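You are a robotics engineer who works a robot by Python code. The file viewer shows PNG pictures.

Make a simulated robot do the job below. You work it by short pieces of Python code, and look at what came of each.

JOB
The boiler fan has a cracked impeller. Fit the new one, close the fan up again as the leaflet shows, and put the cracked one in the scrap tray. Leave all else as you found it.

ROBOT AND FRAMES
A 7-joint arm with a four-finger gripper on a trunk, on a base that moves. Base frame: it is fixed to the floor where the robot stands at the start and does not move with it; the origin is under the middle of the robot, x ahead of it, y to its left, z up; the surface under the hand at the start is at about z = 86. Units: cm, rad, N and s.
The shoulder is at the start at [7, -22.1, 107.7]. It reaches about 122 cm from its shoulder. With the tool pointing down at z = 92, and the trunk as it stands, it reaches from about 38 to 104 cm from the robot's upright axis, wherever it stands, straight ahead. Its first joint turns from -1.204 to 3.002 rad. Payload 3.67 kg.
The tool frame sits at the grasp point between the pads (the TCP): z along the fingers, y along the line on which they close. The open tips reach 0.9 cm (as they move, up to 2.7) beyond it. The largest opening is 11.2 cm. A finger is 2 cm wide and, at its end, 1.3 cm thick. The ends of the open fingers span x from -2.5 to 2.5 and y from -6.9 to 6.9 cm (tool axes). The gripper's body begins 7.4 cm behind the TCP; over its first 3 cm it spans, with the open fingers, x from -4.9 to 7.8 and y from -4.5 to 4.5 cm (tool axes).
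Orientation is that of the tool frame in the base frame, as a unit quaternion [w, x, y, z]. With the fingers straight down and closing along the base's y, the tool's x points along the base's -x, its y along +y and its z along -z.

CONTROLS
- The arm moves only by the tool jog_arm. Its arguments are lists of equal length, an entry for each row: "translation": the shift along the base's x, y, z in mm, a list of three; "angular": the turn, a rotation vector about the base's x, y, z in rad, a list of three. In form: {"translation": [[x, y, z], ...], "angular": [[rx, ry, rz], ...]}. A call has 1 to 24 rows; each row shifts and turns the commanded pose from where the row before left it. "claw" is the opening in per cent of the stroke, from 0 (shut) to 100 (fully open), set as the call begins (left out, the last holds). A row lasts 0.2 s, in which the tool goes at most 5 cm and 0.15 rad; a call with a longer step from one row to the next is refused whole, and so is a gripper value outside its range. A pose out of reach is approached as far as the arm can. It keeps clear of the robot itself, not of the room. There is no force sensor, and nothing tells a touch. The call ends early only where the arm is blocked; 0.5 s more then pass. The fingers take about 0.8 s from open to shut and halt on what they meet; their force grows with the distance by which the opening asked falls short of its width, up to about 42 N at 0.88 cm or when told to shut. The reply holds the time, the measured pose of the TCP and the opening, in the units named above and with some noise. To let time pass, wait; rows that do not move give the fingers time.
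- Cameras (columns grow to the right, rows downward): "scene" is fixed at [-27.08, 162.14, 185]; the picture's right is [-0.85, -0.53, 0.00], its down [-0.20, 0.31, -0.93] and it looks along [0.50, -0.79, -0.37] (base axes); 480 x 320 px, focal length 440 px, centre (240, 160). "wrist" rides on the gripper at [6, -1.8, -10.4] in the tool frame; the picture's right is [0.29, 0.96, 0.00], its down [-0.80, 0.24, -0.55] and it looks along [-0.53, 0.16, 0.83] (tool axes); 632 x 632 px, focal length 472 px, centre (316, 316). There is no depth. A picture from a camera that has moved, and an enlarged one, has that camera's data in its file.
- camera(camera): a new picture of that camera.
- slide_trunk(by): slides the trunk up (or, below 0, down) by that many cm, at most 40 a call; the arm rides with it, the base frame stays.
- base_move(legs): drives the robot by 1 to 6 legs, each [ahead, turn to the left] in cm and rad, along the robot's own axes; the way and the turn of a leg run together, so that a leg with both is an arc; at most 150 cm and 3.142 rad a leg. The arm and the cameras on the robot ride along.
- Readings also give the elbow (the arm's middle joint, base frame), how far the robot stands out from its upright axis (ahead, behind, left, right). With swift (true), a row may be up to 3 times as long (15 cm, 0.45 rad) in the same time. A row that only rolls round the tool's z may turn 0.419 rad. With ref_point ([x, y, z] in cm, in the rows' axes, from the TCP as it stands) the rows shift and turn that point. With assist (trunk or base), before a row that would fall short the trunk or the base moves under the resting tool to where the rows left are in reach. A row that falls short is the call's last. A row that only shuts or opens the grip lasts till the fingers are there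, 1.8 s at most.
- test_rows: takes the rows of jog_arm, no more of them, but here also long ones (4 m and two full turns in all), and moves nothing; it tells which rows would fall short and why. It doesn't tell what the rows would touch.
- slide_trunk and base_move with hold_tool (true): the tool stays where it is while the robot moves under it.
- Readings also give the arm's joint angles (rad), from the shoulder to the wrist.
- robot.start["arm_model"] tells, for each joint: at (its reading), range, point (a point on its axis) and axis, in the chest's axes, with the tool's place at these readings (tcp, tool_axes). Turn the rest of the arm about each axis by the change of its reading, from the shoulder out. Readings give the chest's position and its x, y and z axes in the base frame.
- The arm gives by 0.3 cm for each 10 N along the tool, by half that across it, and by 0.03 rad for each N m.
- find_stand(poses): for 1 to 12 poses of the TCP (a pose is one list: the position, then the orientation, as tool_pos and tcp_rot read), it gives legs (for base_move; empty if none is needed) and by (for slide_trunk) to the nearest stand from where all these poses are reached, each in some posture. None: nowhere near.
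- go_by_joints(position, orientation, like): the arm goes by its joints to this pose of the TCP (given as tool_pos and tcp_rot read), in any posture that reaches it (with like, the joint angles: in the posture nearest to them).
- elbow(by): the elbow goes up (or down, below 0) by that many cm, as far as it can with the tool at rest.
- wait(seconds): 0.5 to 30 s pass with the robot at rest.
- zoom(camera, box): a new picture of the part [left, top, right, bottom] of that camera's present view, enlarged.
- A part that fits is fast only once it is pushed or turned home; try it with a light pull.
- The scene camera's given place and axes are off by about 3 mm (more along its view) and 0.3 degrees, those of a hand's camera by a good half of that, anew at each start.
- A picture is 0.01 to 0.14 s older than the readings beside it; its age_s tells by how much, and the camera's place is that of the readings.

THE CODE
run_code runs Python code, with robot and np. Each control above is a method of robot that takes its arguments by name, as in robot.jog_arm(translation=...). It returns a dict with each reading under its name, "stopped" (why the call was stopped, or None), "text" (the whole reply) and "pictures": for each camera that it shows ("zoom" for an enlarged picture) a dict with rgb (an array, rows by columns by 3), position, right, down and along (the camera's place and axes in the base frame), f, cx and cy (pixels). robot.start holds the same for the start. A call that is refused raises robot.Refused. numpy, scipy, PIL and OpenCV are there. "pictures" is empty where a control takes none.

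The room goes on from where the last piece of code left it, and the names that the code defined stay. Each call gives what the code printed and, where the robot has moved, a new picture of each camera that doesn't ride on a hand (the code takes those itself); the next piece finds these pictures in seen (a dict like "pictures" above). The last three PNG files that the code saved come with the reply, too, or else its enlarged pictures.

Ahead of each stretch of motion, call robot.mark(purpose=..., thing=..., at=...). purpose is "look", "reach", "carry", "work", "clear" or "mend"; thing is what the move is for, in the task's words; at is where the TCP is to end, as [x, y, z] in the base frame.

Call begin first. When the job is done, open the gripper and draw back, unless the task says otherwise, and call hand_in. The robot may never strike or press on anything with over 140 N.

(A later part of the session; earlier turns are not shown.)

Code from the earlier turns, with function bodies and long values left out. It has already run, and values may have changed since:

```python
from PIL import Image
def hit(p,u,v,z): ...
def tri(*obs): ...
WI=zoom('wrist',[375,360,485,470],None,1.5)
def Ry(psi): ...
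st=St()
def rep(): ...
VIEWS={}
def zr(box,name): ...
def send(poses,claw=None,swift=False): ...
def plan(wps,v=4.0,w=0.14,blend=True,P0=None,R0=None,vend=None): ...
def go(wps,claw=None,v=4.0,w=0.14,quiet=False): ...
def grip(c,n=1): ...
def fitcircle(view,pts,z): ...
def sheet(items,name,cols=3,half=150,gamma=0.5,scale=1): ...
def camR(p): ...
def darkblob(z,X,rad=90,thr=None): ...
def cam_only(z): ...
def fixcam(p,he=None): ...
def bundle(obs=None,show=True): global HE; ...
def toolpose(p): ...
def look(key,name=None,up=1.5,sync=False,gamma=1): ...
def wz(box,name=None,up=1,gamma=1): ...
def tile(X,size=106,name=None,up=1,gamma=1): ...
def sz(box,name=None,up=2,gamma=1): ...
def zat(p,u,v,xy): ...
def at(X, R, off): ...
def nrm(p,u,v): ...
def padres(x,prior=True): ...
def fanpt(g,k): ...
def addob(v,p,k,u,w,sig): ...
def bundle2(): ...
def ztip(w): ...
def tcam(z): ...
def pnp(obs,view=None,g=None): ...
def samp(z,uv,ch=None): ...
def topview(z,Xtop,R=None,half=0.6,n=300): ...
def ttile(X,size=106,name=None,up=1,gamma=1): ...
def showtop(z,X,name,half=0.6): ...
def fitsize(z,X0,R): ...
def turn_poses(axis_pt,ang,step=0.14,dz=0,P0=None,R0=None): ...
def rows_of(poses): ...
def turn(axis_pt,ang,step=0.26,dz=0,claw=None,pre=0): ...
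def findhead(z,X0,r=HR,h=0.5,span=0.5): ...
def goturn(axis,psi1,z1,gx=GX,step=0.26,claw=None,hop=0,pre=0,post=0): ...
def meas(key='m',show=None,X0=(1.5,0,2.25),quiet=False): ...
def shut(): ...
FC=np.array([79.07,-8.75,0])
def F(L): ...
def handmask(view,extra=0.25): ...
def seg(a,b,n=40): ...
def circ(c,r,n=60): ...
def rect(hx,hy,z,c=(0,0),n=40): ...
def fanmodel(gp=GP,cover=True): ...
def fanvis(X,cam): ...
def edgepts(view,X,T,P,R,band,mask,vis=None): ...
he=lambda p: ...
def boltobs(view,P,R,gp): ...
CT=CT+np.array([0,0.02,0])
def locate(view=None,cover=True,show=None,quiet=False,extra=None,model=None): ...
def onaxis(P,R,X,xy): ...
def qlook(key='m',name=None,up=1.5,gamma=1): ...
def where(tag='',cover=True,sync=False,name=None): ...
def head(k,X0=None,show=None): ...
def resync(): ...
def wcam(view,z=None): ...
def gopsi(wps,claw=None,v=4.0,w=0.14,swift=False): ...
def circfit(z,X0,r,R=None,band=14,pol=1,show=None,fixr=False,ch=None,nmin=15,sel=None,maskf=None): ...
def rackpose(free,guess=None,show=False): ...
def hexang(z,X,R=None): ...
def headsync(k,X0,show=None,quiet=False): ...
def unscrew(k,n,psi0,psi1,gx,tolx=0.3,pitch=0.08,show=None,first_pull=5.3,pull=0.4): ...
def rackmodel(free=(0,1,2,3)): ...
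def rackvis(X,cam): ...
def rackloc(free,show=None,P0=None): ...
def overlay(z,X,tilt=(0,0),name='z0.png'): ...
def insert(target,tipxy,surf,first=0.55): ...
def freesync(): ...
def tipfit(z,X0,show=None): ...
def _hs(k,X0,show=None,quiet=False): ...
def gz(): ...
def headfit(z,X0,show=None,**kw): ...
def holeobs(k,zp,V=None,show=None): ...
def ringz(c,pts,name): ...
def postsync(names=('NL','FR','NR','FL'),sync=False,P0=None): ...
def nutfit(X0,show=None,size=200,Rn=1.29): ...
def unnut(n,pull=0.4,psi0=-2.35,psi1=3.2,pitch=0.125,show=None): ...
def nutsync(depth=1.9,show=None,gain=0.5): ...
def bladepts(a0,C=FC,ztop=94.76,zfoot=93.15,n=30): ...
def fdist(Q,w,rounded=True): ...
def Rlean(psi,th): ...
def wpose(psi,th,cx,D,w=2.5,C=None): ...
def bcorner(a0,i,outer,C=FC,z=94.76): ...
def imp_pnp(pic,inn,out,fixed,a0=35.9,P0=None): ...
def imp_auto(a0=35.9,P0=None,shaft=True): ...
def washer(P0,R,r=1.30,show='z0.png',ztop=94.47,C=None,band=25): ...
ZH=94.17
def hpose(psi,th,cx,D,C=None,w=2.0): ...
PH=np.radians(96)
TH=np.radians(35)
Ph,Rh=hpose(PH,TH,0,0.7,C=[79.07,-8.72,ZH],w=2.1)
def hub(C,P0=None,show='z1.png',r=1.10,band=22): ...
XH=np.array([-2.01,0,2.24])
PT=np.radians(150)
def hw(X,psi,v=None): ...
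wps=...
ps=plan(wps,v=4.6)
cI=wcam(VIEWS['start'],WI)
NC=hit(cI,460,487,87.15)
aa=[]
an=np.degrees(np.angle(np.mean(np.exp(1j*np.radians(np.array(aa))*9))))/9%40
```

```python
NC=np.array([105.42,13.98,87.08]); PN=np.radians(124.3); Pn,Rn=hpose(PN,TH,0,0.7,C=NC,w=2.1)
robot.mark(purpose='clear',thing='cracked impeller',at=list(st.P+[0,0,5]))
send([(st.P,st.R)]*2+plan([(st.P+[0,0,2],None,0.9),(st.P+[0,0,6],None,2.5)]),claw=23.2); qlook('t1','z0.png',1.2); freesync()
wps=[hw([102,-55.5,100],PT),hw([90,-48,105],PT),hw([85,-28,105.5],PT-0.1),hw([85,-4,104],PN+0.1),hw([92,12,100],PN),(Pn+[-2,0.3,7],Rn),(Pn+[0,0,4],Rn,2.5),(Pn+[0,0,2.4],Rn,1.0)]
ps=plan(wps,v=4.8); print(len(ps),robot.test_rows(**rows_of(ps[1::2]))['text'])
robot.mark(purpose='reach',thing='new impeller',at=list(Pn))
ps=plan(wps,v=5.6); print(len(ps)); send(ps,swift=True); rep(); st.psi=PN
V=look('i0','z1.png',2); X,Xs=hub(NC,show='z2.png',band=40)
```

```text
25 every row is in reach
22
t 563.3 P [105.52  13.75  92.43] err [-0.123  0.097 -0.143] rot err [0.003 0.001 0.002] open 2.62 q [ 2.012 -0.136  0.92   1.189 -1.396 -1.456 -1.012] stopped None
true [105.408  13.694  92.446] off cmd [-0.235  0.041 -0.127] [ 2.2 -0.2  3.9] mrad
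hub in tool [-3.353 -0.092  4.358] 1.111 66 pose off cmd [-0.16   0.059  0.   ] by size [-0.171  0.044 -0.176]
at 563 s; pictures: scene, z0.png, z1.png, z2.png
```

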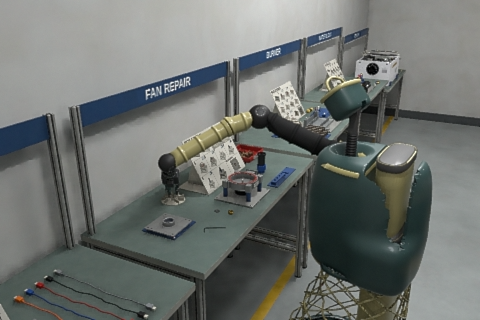

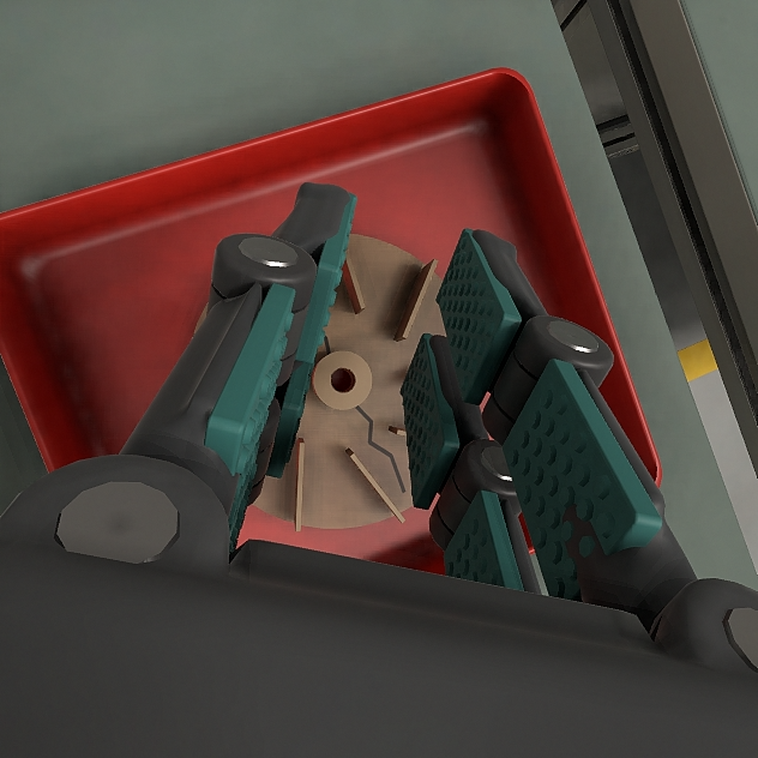

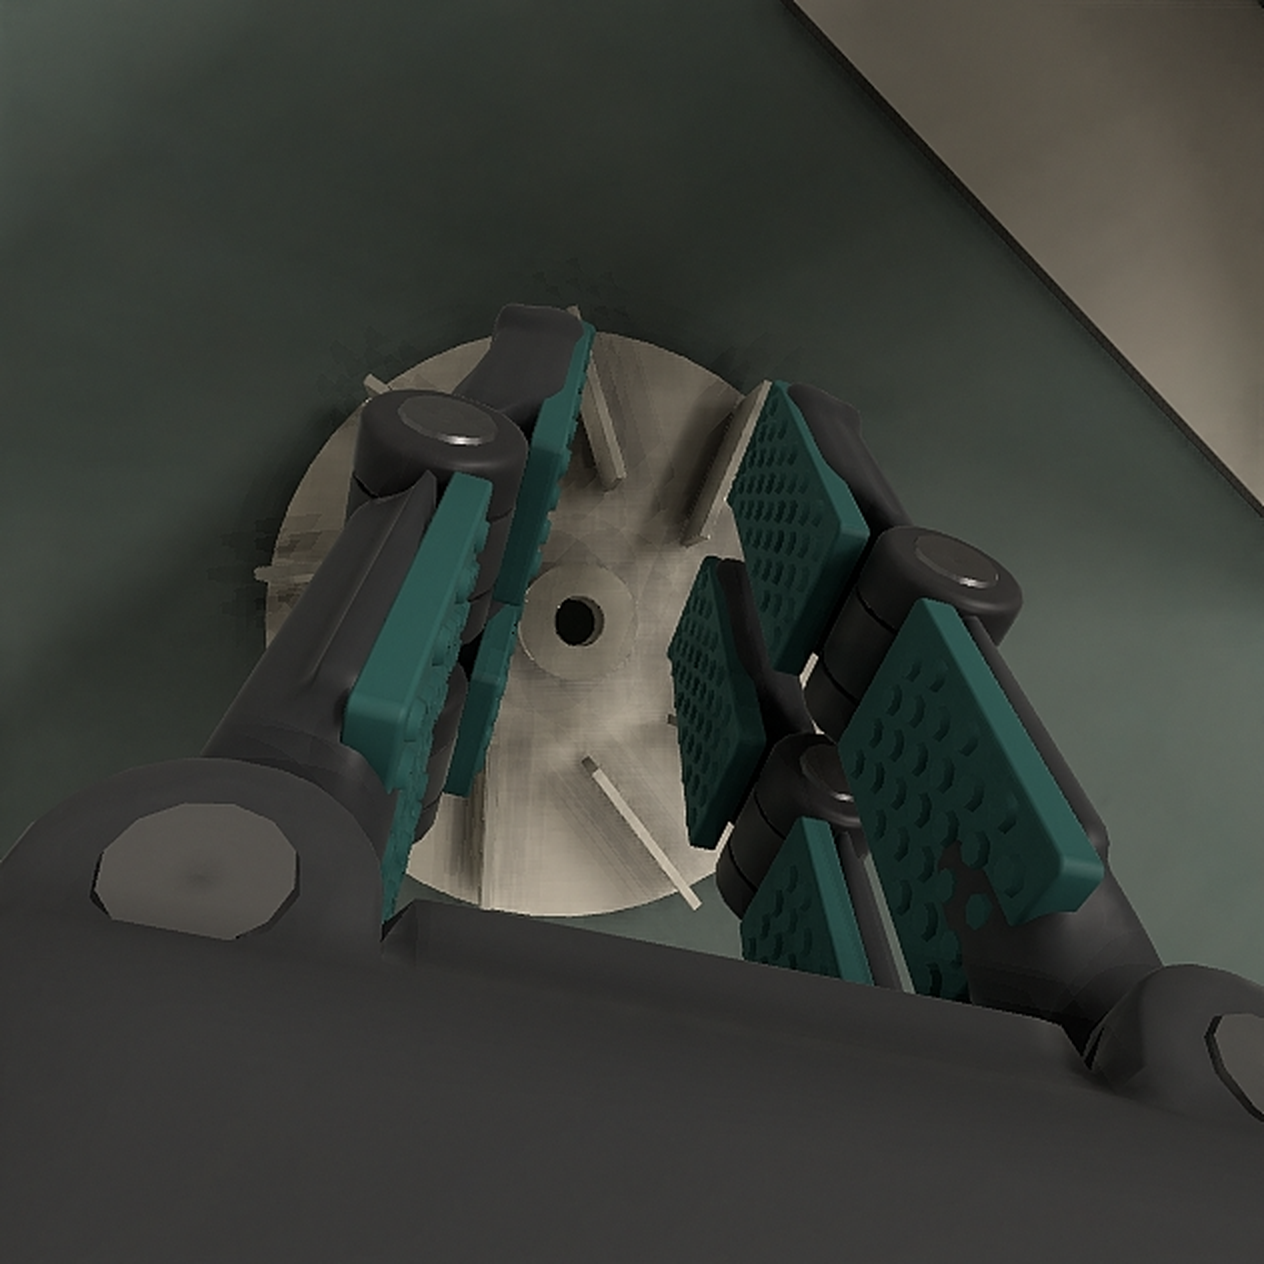

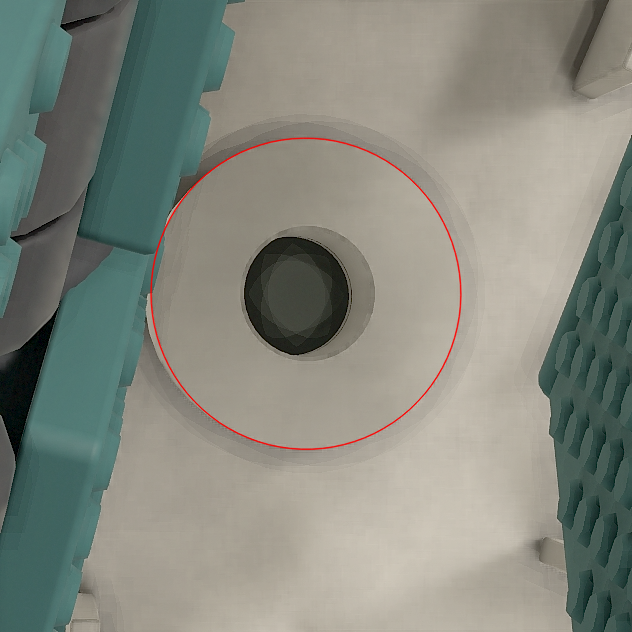

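```python
st.P=st.P+0.8*np.array([-0.165,0.05,-0.14]); st.R=st.Rt.copy()
go([(Pn+[0,0,1.9],Rn,0.4),(Pn+[0,0,1.4],Rn,0.4)],quiet=True); qlook(); X,Xs=hub(NC,show='z0.png')
e=NC-st.Rt@X-st.P
if np.linalg.norm(e[:2])<0.2:
    st.P=st.P+0.7*np.r_[e[:2],0]; go([(Pn+[0,0,1.1],Rn,0.3),(Pn,Rn,0.35)]); look('i1','z2.png',1.5); X,Xs=hub(NC,show='z1.png')
```

```text
hub in tool [-2.927 -0.075  3.437] 1.103 70 pose off cmd [-0.045 -0.084  0.   ] by size [-0.048 -0.087 -0.04 ]
t 565.9 P [105.85  13.63  90.19] err [ 0.207 -0.023  0.017] rot err [ 0.006 -0.003  0.003] open 2.62 q [ 1.984 -0.14   0.911  1.185 -1.415 -1.44  -0.998] stopped None
true [105.722  13.743  90.171] off cmd [ 0.079  0.09  -0.002] [ 4.6 -1.3  4. ] mrad
hub in tool [-2.134  0.047  2.283] 1.105 72 pose off cmd [ 0.06  -0.022  0.   ] by size [ 0.054 -0.029 -0.073]
at 566 s; pictures: scene, z0.png, z2.png, z1.png
```

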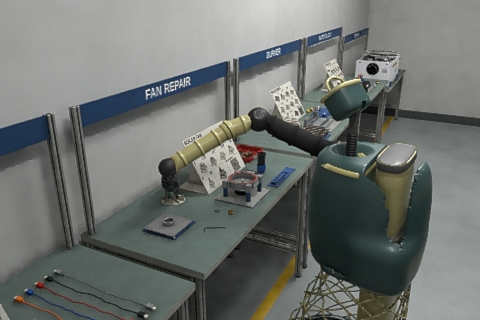

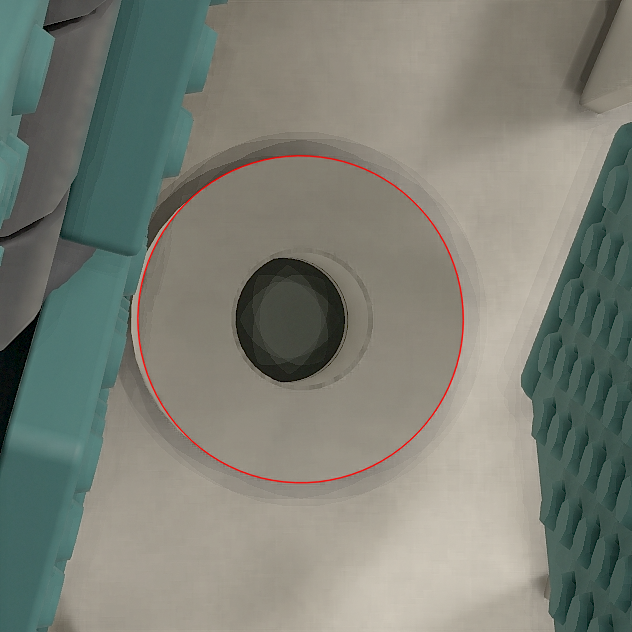

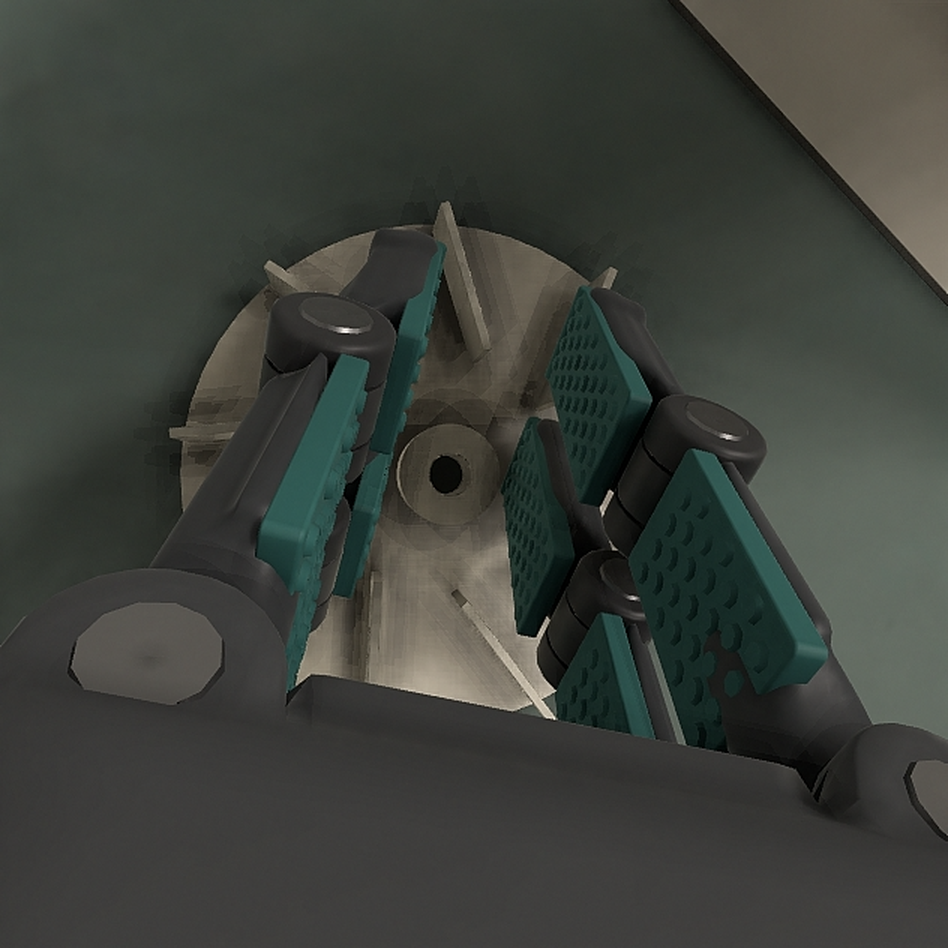

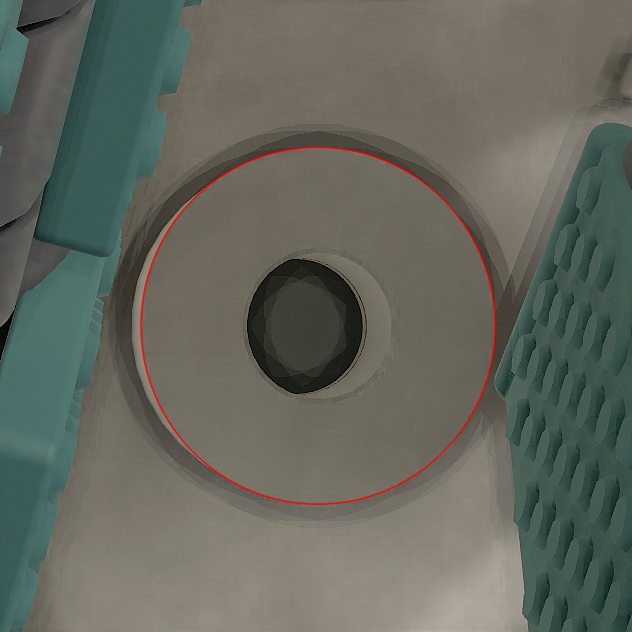

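```python
shut(); print('open',st.open); qlook(); X,Xs=hub(NC,show=None); XH=0.5*(X+Xs); RG=st.Rt.copy()
if 2.0<st.open<2.3:
    wps=[(st.P+[0,0,1.5],None,0.7),hw([103,14.2,94],PN,3),hw([95,13,100],PN-0.1),hw([84,1,101.5],PH+0.1),hw([79.07,-8.2,100.2],PH),hw([79.07,-8.75,99],PH,1.2),hw([79.07,-8.75,97.6],PH,0.7)]
    robot.mark(purpose='carry',thing='new impeller',at=list(at(np.r_[FC[:2],ZH],Rh,XH)))
    go(wps,v=4.6); st.psi=PH
    Pl,Rl=postsync(); V=st.view; Image.fromarray(V['rgb']).resize((948,948),Image.LANCZOS).save('z0.png')
    X,Xs=hub(Pl+Rl@XH,Pl,show=None); print('hub at',Pl+Rl@X); zz=ttile(XH,70,'z1.png',1.4,0.6); T=sz([228,158,260,183],'z2.png',2,0.8)
```

```text
open 2.13
hub in tool [-2.152  0.032  2.271] 1.111 48 pose off cmd [ 0.085 -0.029  0.   ] by size [ 0.071 -0.044 -0.152]
t 570.3 P [ 79.12  -9.47 100.55] err [-0.021 -0.263 -0.068] rot err [-0.001  0.006 -0.007] open 2.13 q [ 2.37   0.302  0.901  2.005 -1.168 -1.581 -0.367] stopped None
['FR', 'NR'] pnp [ 79.183  -9.304 100.55 ] sd [0.015 0.012 0.02 ] off cmd [ 0.042 -0.097 -0.069] res 0.4
hub in tool [-2.114  0.021  2.205] 1.105 52 pose off cmd [ 0.039 -0.102 -0.069] by size [ 0.031 -0.105 -0.134]
hub at [79.097 -8.844 97.531]
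at 570 s; pictures: scene, z0.png, z1.png, z2.png
```

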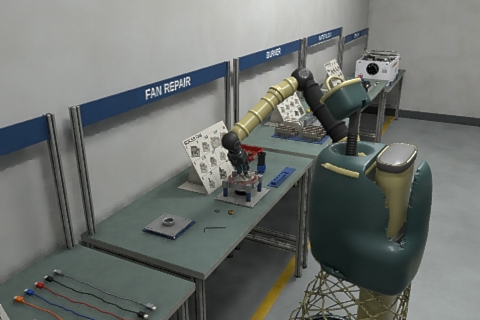

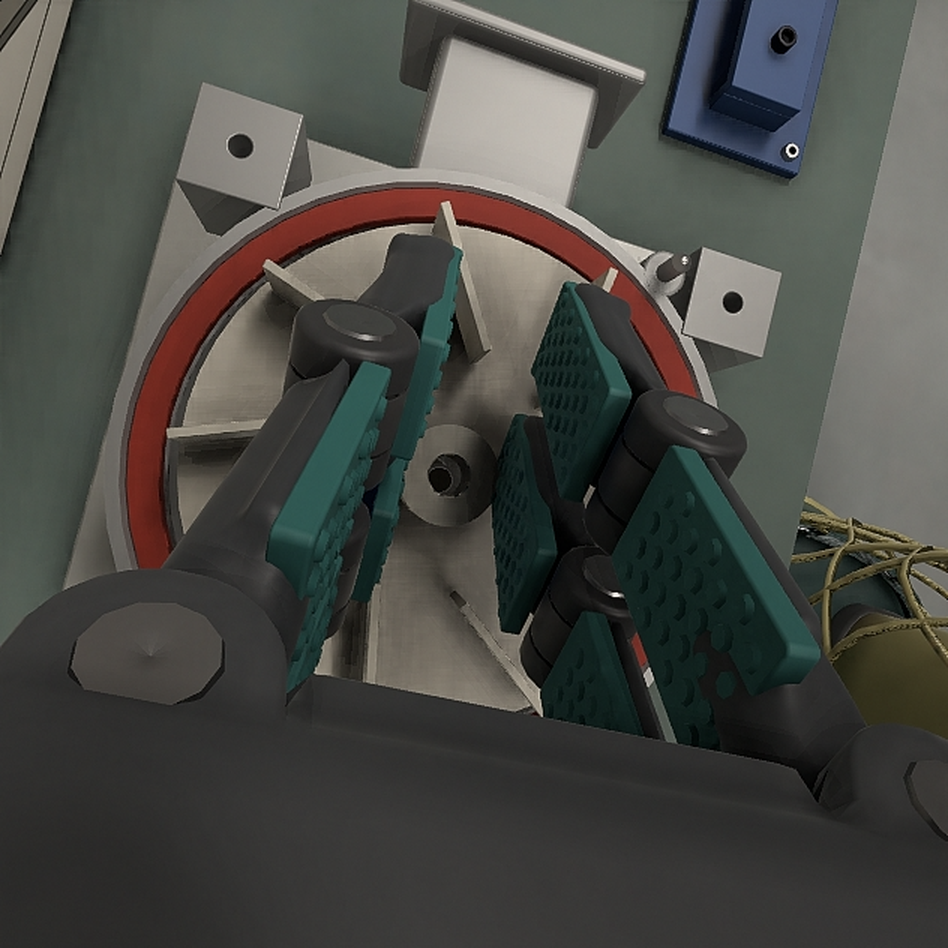

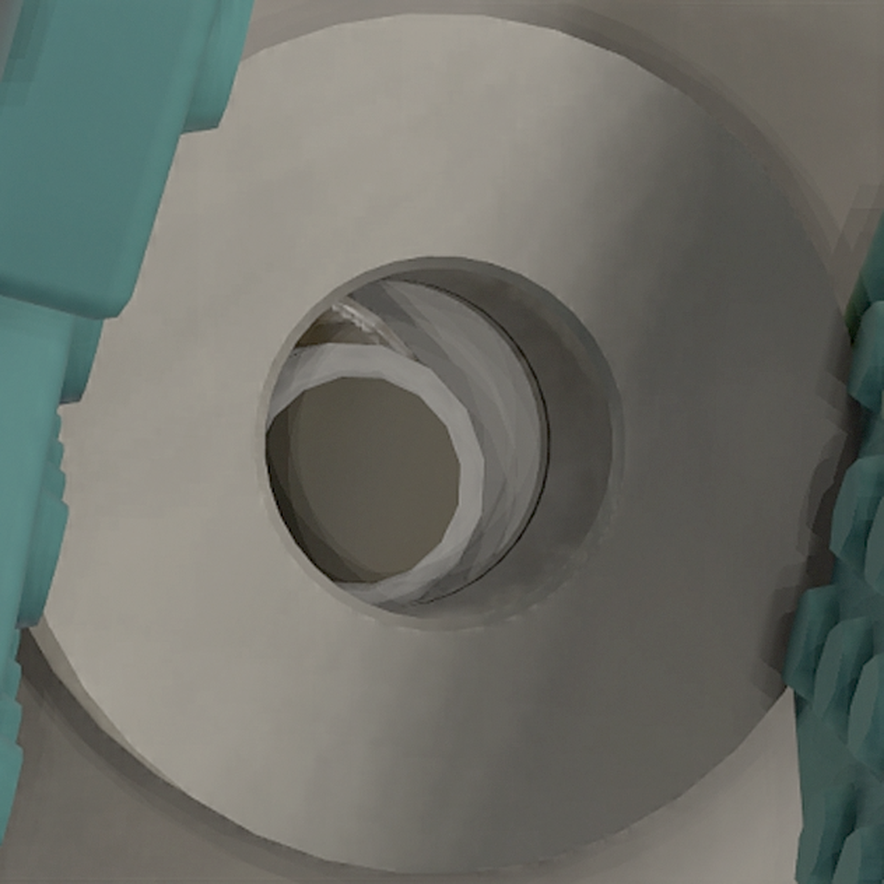

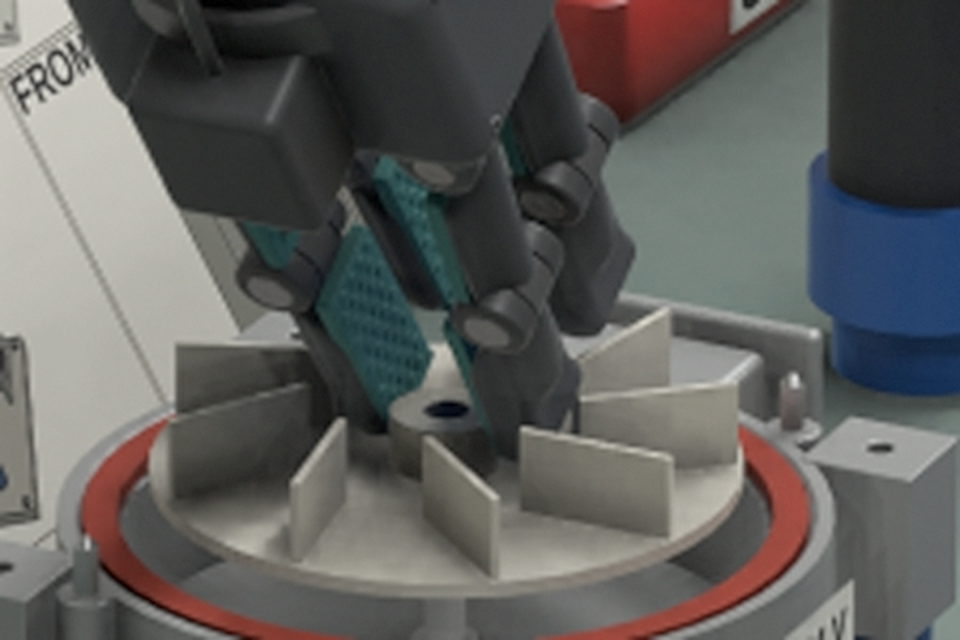

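```python
import inspect
postsync()
Image.fromarray(st.view['rgb']).resize((948,948),Image.LANCZOS).save('w.png')
zz=ttile(XH,120,'z1.png',1,0.6)
print(st.P,st.Pl,XH, st.Pl+st.Rl@XH)
```

```text
['FR', 'NR'] pnp [ 79.185  -9.303 100.553] sd [0.015 0.012 0.02 ] off cmd [ 0.044 -0.096 -0.066] res 0.4
[ 79.141  -9.207 100.618] [ 79.185  -9.303 100.553] [-2.11   0.023  2.207] [79.098 -8.848 97.534]
at 570 s; pictures: w.png, z1.png
```

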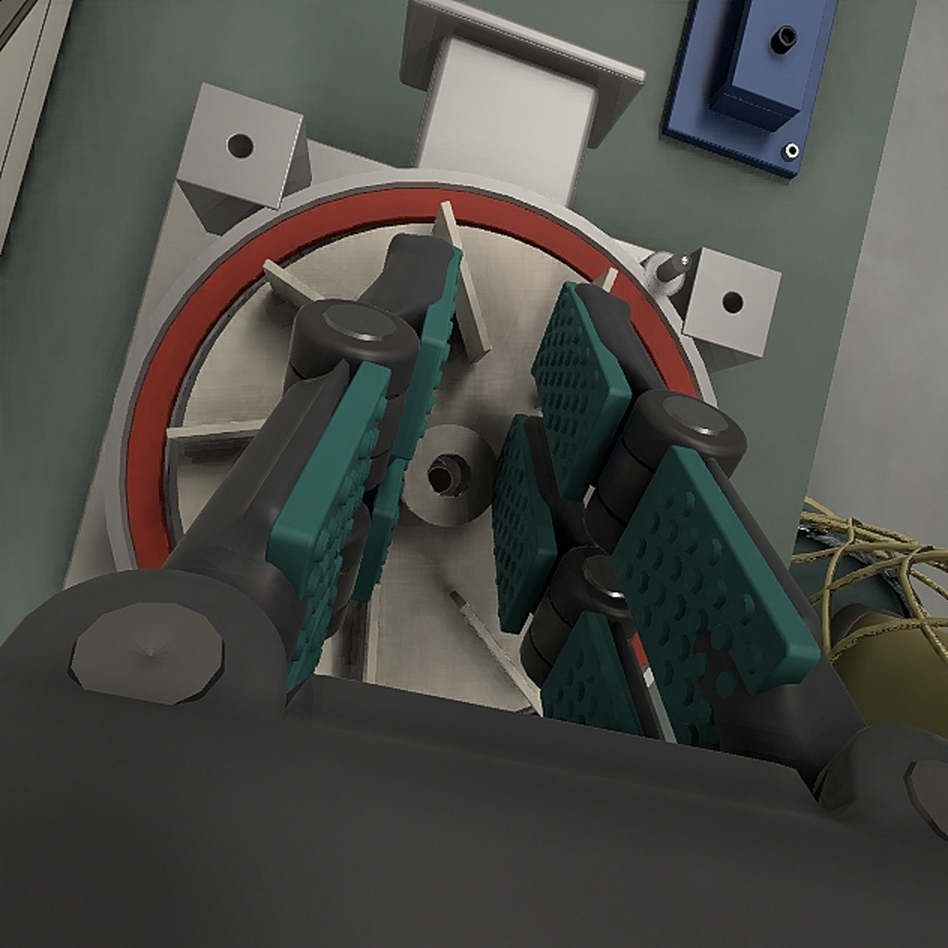

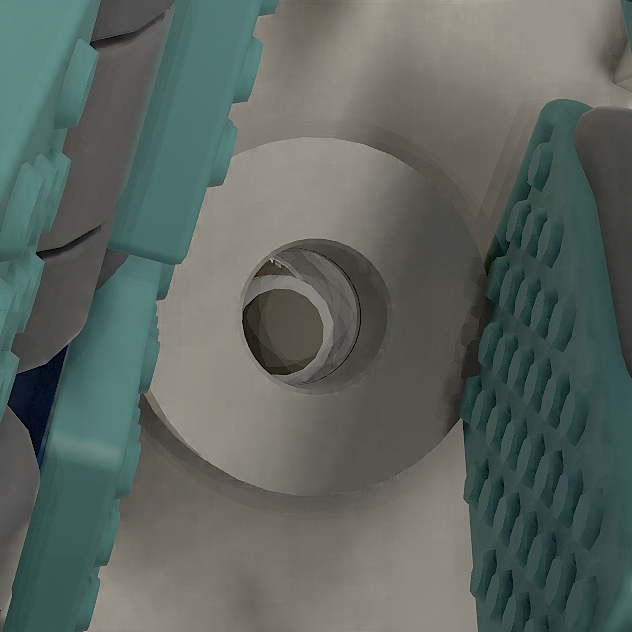

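```python
robot.mark(purpose='carry',thing='new impeller',at=[79.08,-9.13,97.17])
P0=st.P.copy()
go([(P0+[-0.01,0.10,-0.25],None,0.3),(P0+[-0.01,0.10,-1.0],None,0.25)])
postsync(); 
X,r_,n=circfit(ttile(XH,120),XH,1.10,pol=0,band=22,show='z1.png'); print(X,r_,n,'hub world',st.Pl+st.Rl@X)
Image.fromarray(st.view['rgb']).resize((948,948),Image.LANCZOS).save('w.png')
```

```text
t 571.6 P [79.14 -9.18 99.66] err [ 0.009 -0.073  0.042] rot err [-0.002  0.005 -0.003] open 2.13 q [ 2.36   0.293  0.894  2.009 -1.173 -1.567 -0.356] stopped None
['FR', 'NR'] pnp [79.192 -9.154 99.589] sd [0.014 0.011 0.018] off cmd [ 0.061 -0.046 -0.03 ] res 0.3
[-2.114  0.021  2.205] 1.1053618991069385 45 hub world [79.103 -8.702 96.569]
at 572 s; pictures: scene, z1.png, w.png
```

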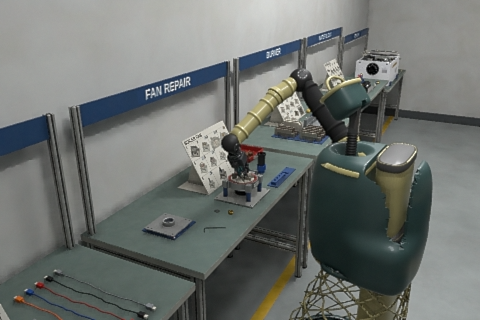

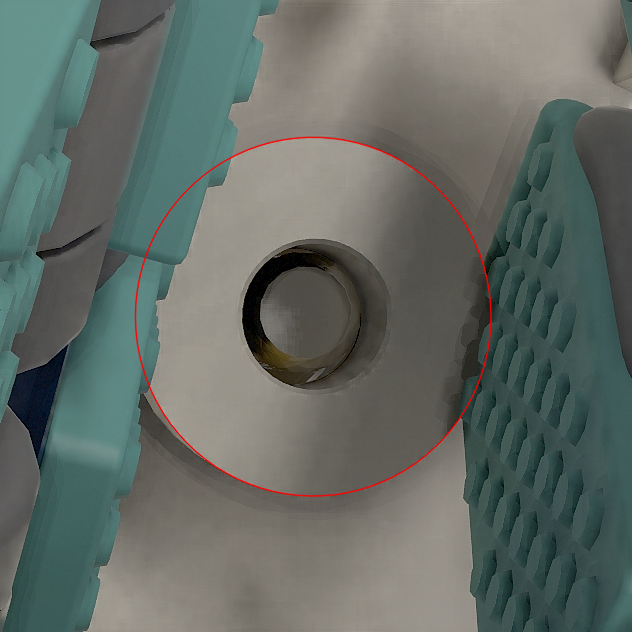

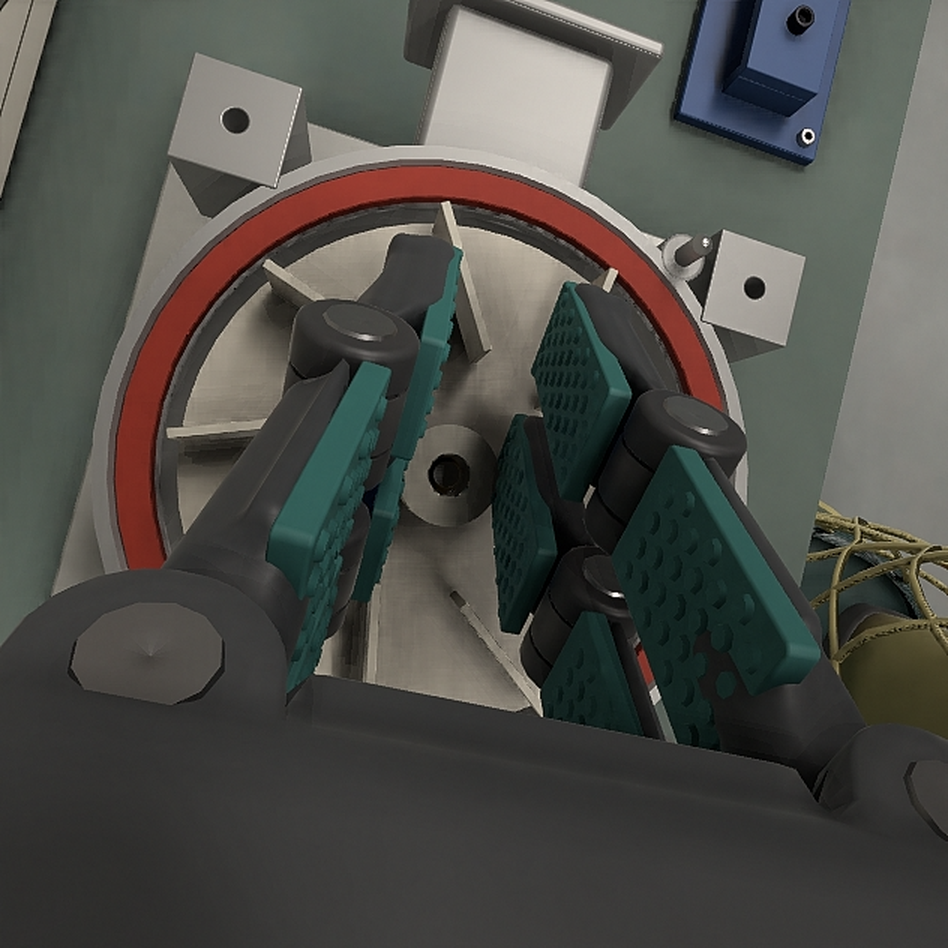

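```python
P0=st.P.copy()
go([(P0+[-0.015,-0.02,-1.9],None,0.5),(P0+[-0.015,-0.02,-2.48],None,0.25)])
postsync(); 
X,r_,n=circfit(ttile(XH,120),XH,1.10,pol=0,band=22,show='z1.png'); print(X,r_,n,'hub world',st.Pl+st.Rl@X)
Image.fromarray(st.view['rgb']).resize((948,948),Image.LANCZOS).save('w.png')
```

```text
t 573.4 P [79.17 -9.15 97.3 ] err [ 0.054 -0.023  0.162] rot err [-0.002  0.009 -0.002] open 2.09 q [ 2.33   0.283  0.878  2.016 -1.197 -1.543 -0.332] stopped None
['FR', 'NR'] pnp [79.172 -9.152 97.217] sd [0.011 0.008 0.015] off cmd [ 0.056 -0.024  0.078] res 0.2
[-2.116  0.022  2.203] 1.1052415917094334 50 hub world [79.081 -8.696 94.197]
at 573 s; pictures: scene, z1.png, w.png
```

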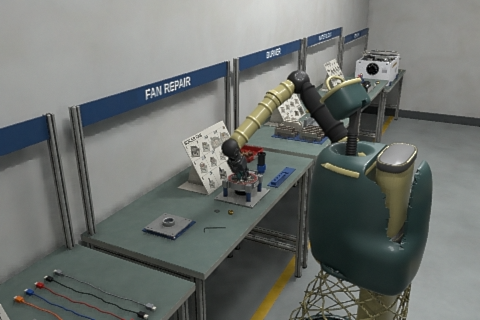

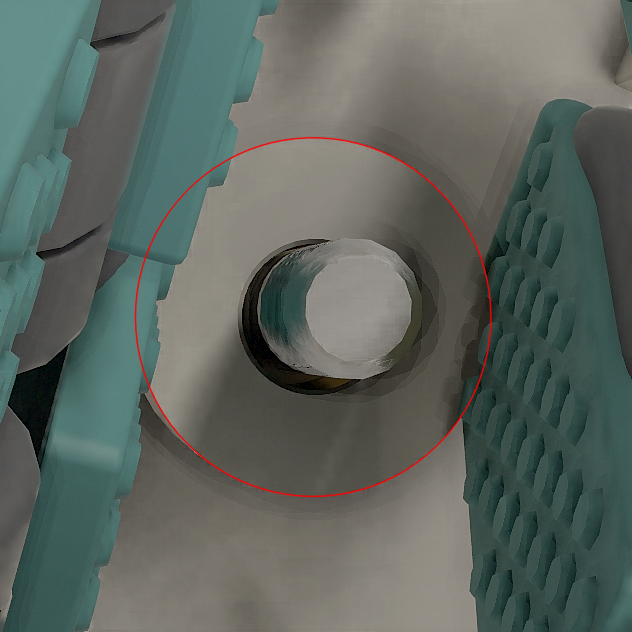

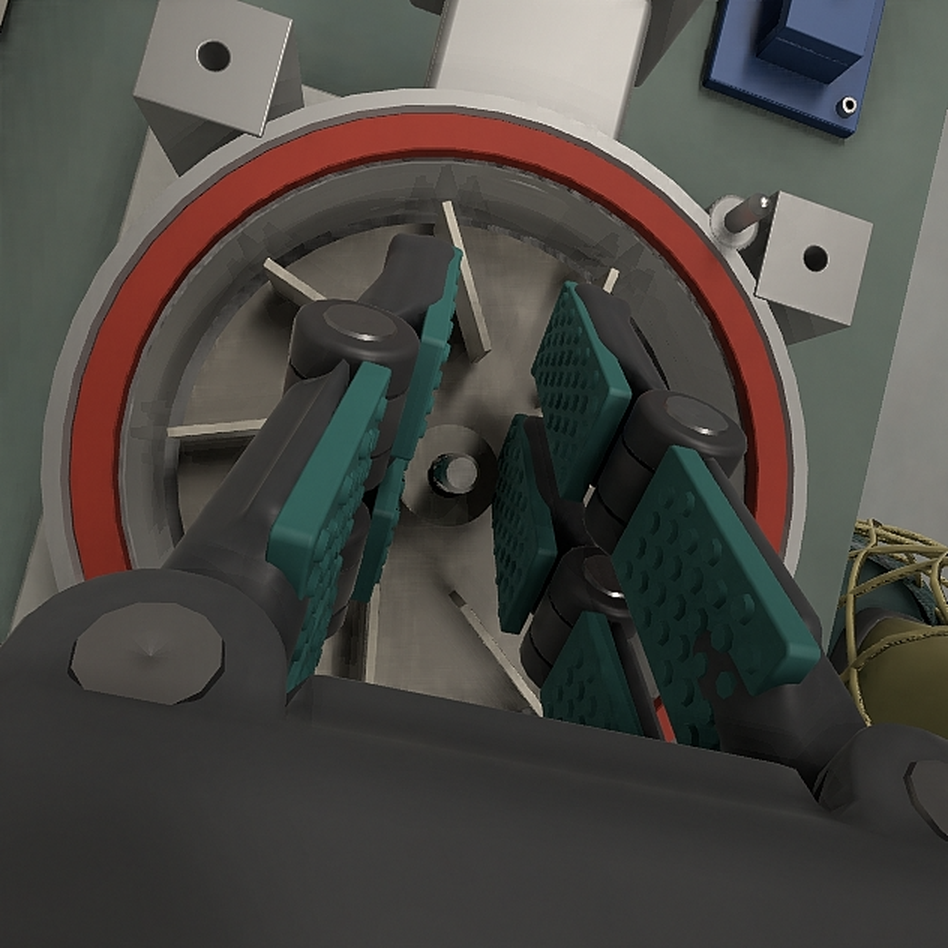

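```python
VIEWS['newseat']=st.view
WC=np.array([80.4,12.03,86.15]); PSW=np.radians(90)
P0=st.P.copy()
wps=[(P0+[0,0,1.5],None,1.0),(P0+[0,0,4.0],None,2.0),(np.array([79.6,0.,102.5]),Rlean(PSW+0.05,-0.3),3.0),(np.array([80.3,9.5,98.5]),Ry(PSW),3.0),(np.r_[WC[:2],92.0],Ry(PSW),2.5)]
ps=plan(wps); print(len(ps))
print(robot.test_rows(**rows_of(ps))['text'])
sz([195,190,255,230],'s.png',1.5)
```

```text
14
every row is in reach
at 573 s; pictures: scene, s.png
```

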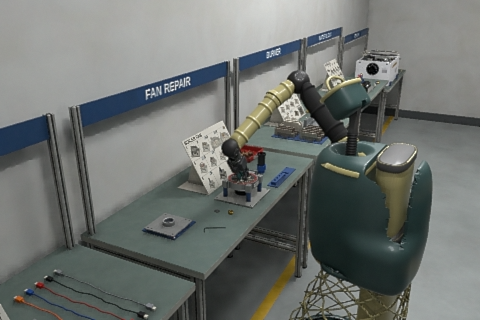

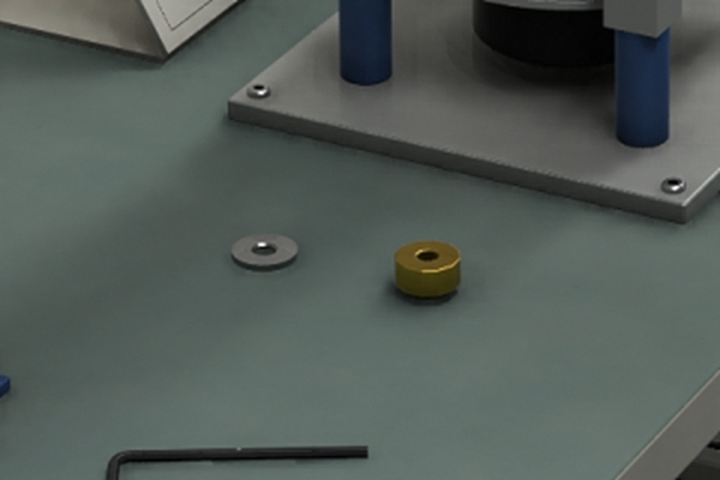

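```python
robot.mark(purpose='clear',thing='new impeller',at=list(np.round(P0+[0,0,4],1)))
send([(st.P,st.R)],23.2); print(st.open)
ps=plan(wps)
k=[i for i,(p,_) in enumerate(ps) if p[2]>P0[2]+3.2][0]
send(ps[:k+1])
V=qlook('newrel','w0.png')
robot.mark(purpose='reach',thing='washer',at=[80.4,12.0,88.8])
go([(wps[2][0],wps[2][1],3.0),(wps[3][0],wps[3][1],3.5),(wps[4][0],wps[4][1],2.5)],claw=36); st.psi=PSW
look('wa','w.png',1.5)
```

```text
2.56
t 577.8 P [80.5  12.1  92.06] err [0.1  0.07 0.06] rot err [0.    0.003 0.006] open 4.01 q [ 2.135  0.213  1.075  1.857 -1.087 -1.119 -0.192] stopped None
true [80.442 11.975 92.03 ] off cmd [ 0.042 -0.055  0.03 ] [-0.6  1.7  5.1] mrad
at 578 s; pictures: scene, w0.png, w.png
```

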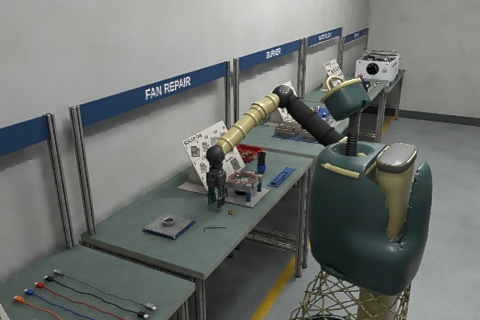

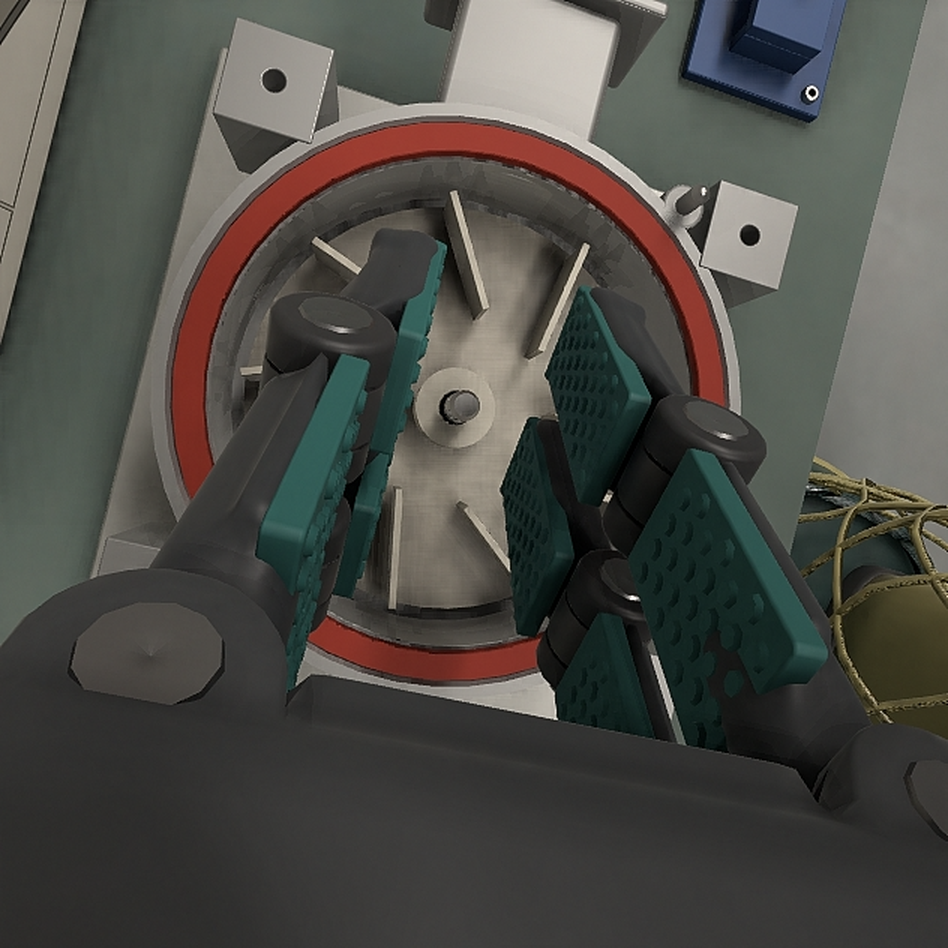

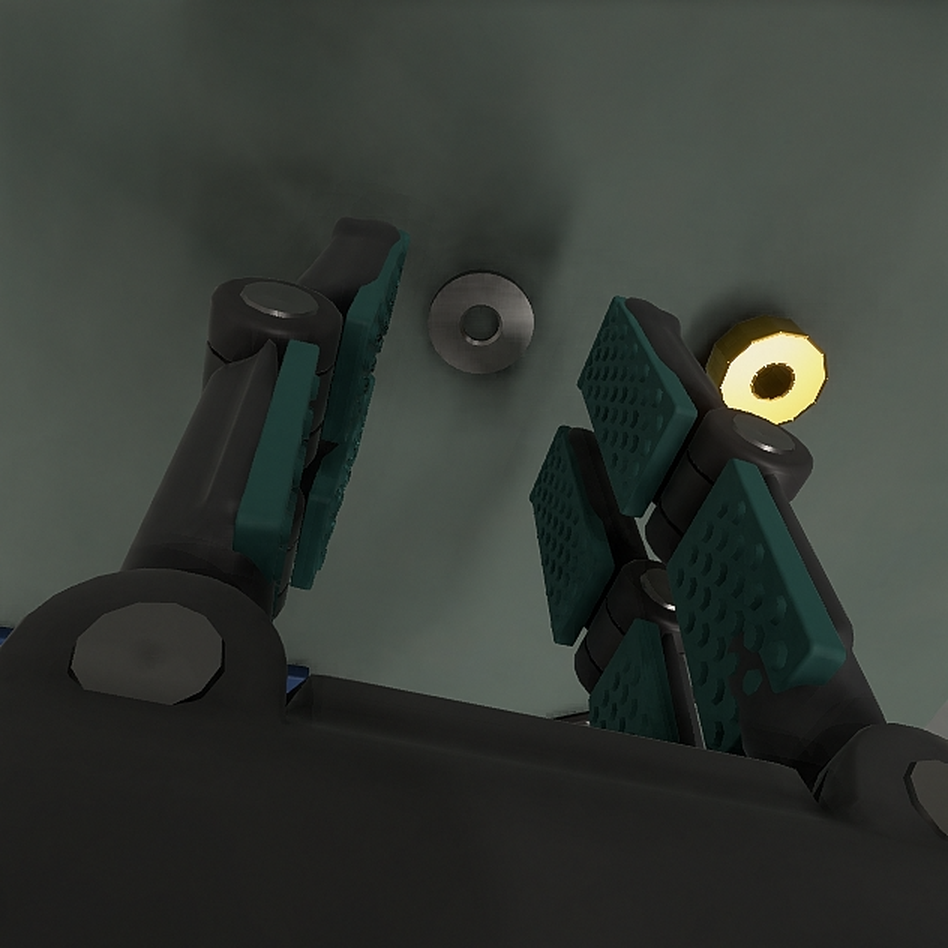

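```python
X0=(WC-st.Pt)@st.Rt
zz=ttile(X0,110)
X,r_,n=circfit(zz,X0,1.30,pol=0,band=30,ch=(1,-1,0.0),show='z0.png'); print(X,r_,n)
X,r_,n=circfit(zz,X0,1.30,pol=0,band=30,ch=(3,-3,1.0),show='z1.png'); print(X,r_,n, CT+(X-CT)*1.3/r_)
Xi,ri,ni=circfit(zz,X,0.47,pol=0,band=12,show='z2.png'); print(Xi,ri,ni)
print('world',st.Pt+st.Rt@X)
Xn0=(np.array([73.4,10.9,87.35])-st.Pt)@st.Rt
print(nutfit(Xn0,size=130))
```

```text
[-0.041  0.126  5.88 ] 1.2918658395518416 75
[-0.041  0.125  5.88 ] 1.290893620640585 90 [-0.085  0.139  5.996]
[-0.011  0.115  5.88 ] 0.4439046665609853 84
world [80.307 12.012 86.15 ]
(array([2.398, 5.377, 2.086]), np.float64(4.6), 75, 276)
at 578 s; pictures: z0.png, z1.png, z2.png
```

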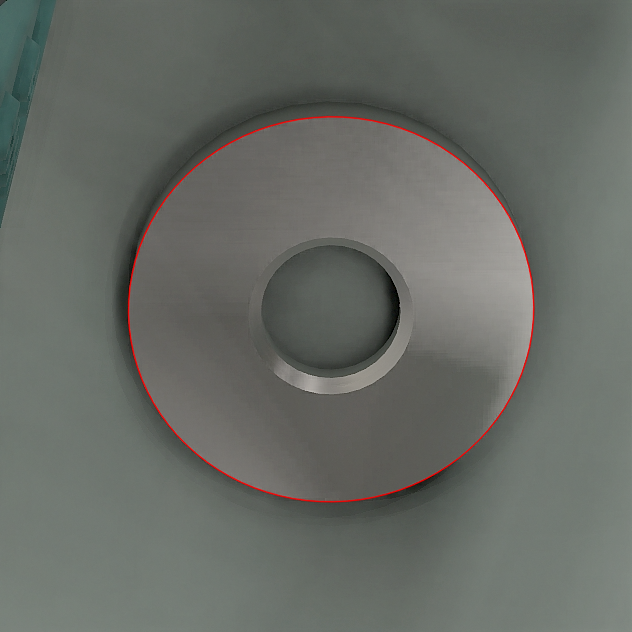

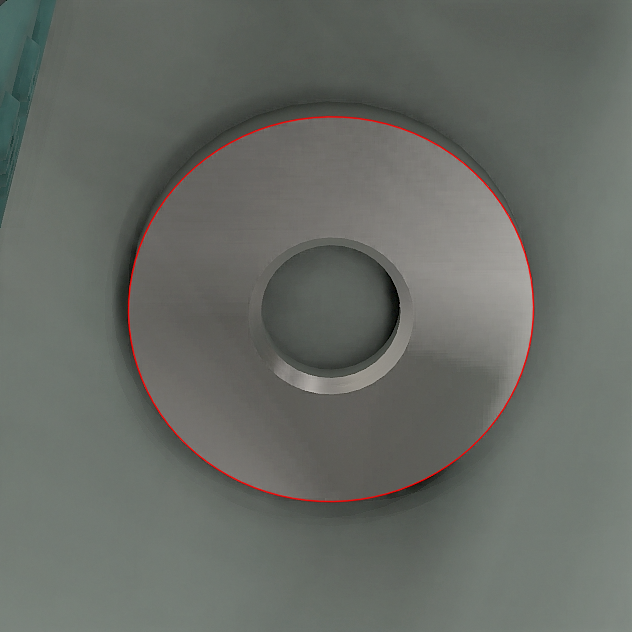

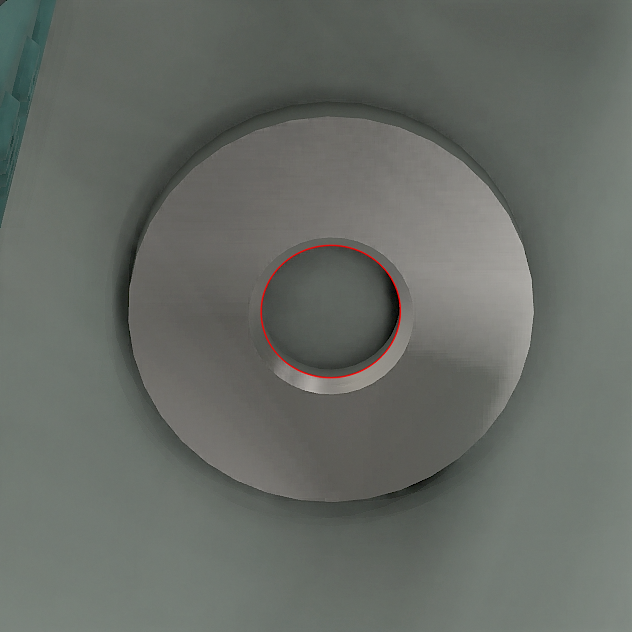

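```python
Xw=np.array([-0.06,0.13,5.94])
d=st.Rt@(Xw-np.array([0,0,2.62])); print(d)
P0=st.P.copy()
go([(P0+[d[0],d[1],-2.0],None,1.2),(P0+d,None,0.5)],claw=32)
qlook('wb','w.png')
X0=np.array([0,0,2.62]); zz=ttile(X0,130)
X,r_,n=circfit(zz,X0,1.30,pol=0,band=40,ch=(3,-3,1.0),show='z1.png'); print(X,r_,n, CT+(X-CT)*1.295/r_, st.Pt, st.r['chest axes'])
```

```text
[-0.136  0.057 -3.32 ]
t 579.2 P [80.38 12.   88.74] err [ 0.116 -0.087  0.06 ] rot err [0.003 0.003 0.006] open 3.6 q [ 2.103  0.199  1.045  1.866 -1.126 -1.079 -0.171] stopped None
[-0.064  0.086  2.62 ] 1.2947121027450923 84 [-0.065  0.087  2.623] [80.429 11.975 88.63 ] [[1.0, -0.0069, -0.0001], [0.0069, 1.0, 0.0004], [0.0001, -0.0004, 1.0]]
at 579 s; pictures: scene, w.png, z1.png
```

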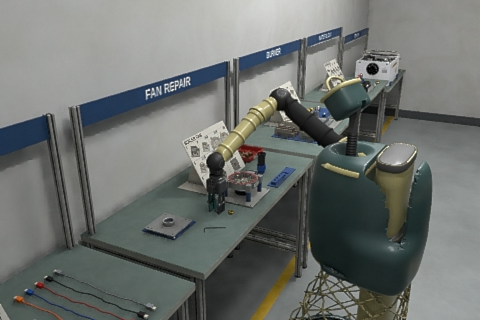

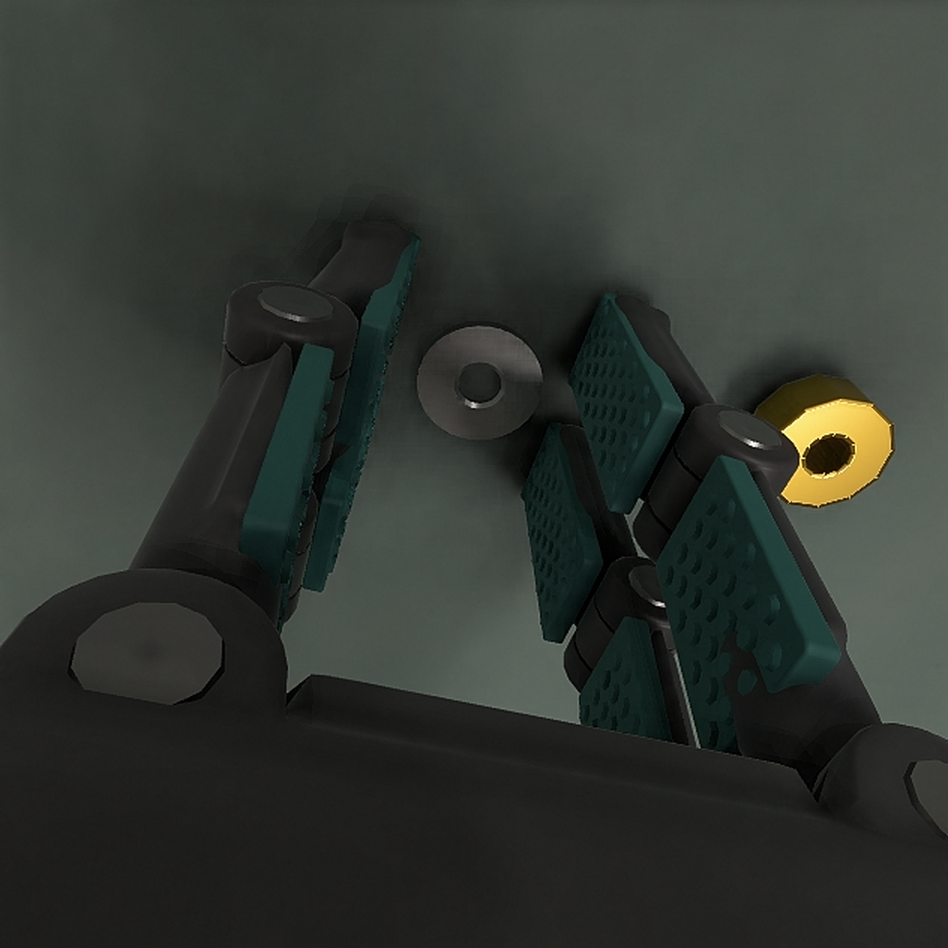

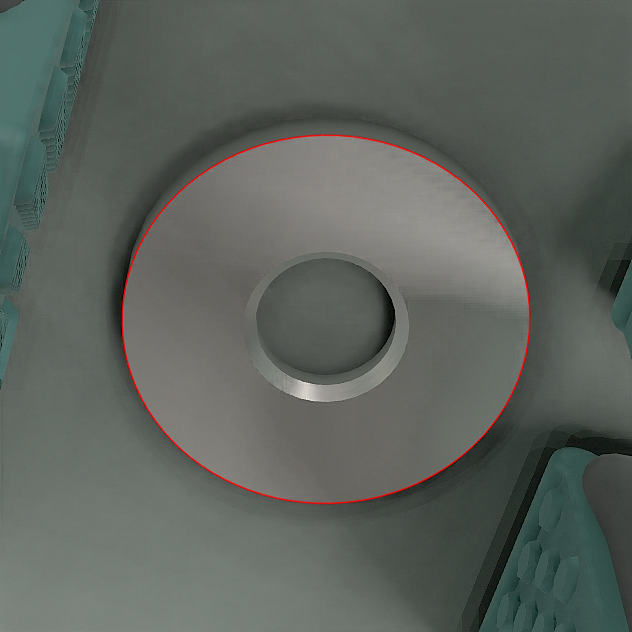

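```python
send([(st.P,st.R)],15.5); print(st.open)
qlook('wc'); zz=ttile(X0,130)
X,r_,n=circfit(zz,X0,1.30,pol=0,band=30,ch=(3,-3,1.0),show='z0.png'); print(X,r_,n, CT+(X-CT)*1.295/r_)
```

```text
2.22
[-0.029  0.005  2.62 ] 1.30017504837469 41 [-0.004 -0.002  2.568]
at 580 s; pictures: scene, z0.png
```

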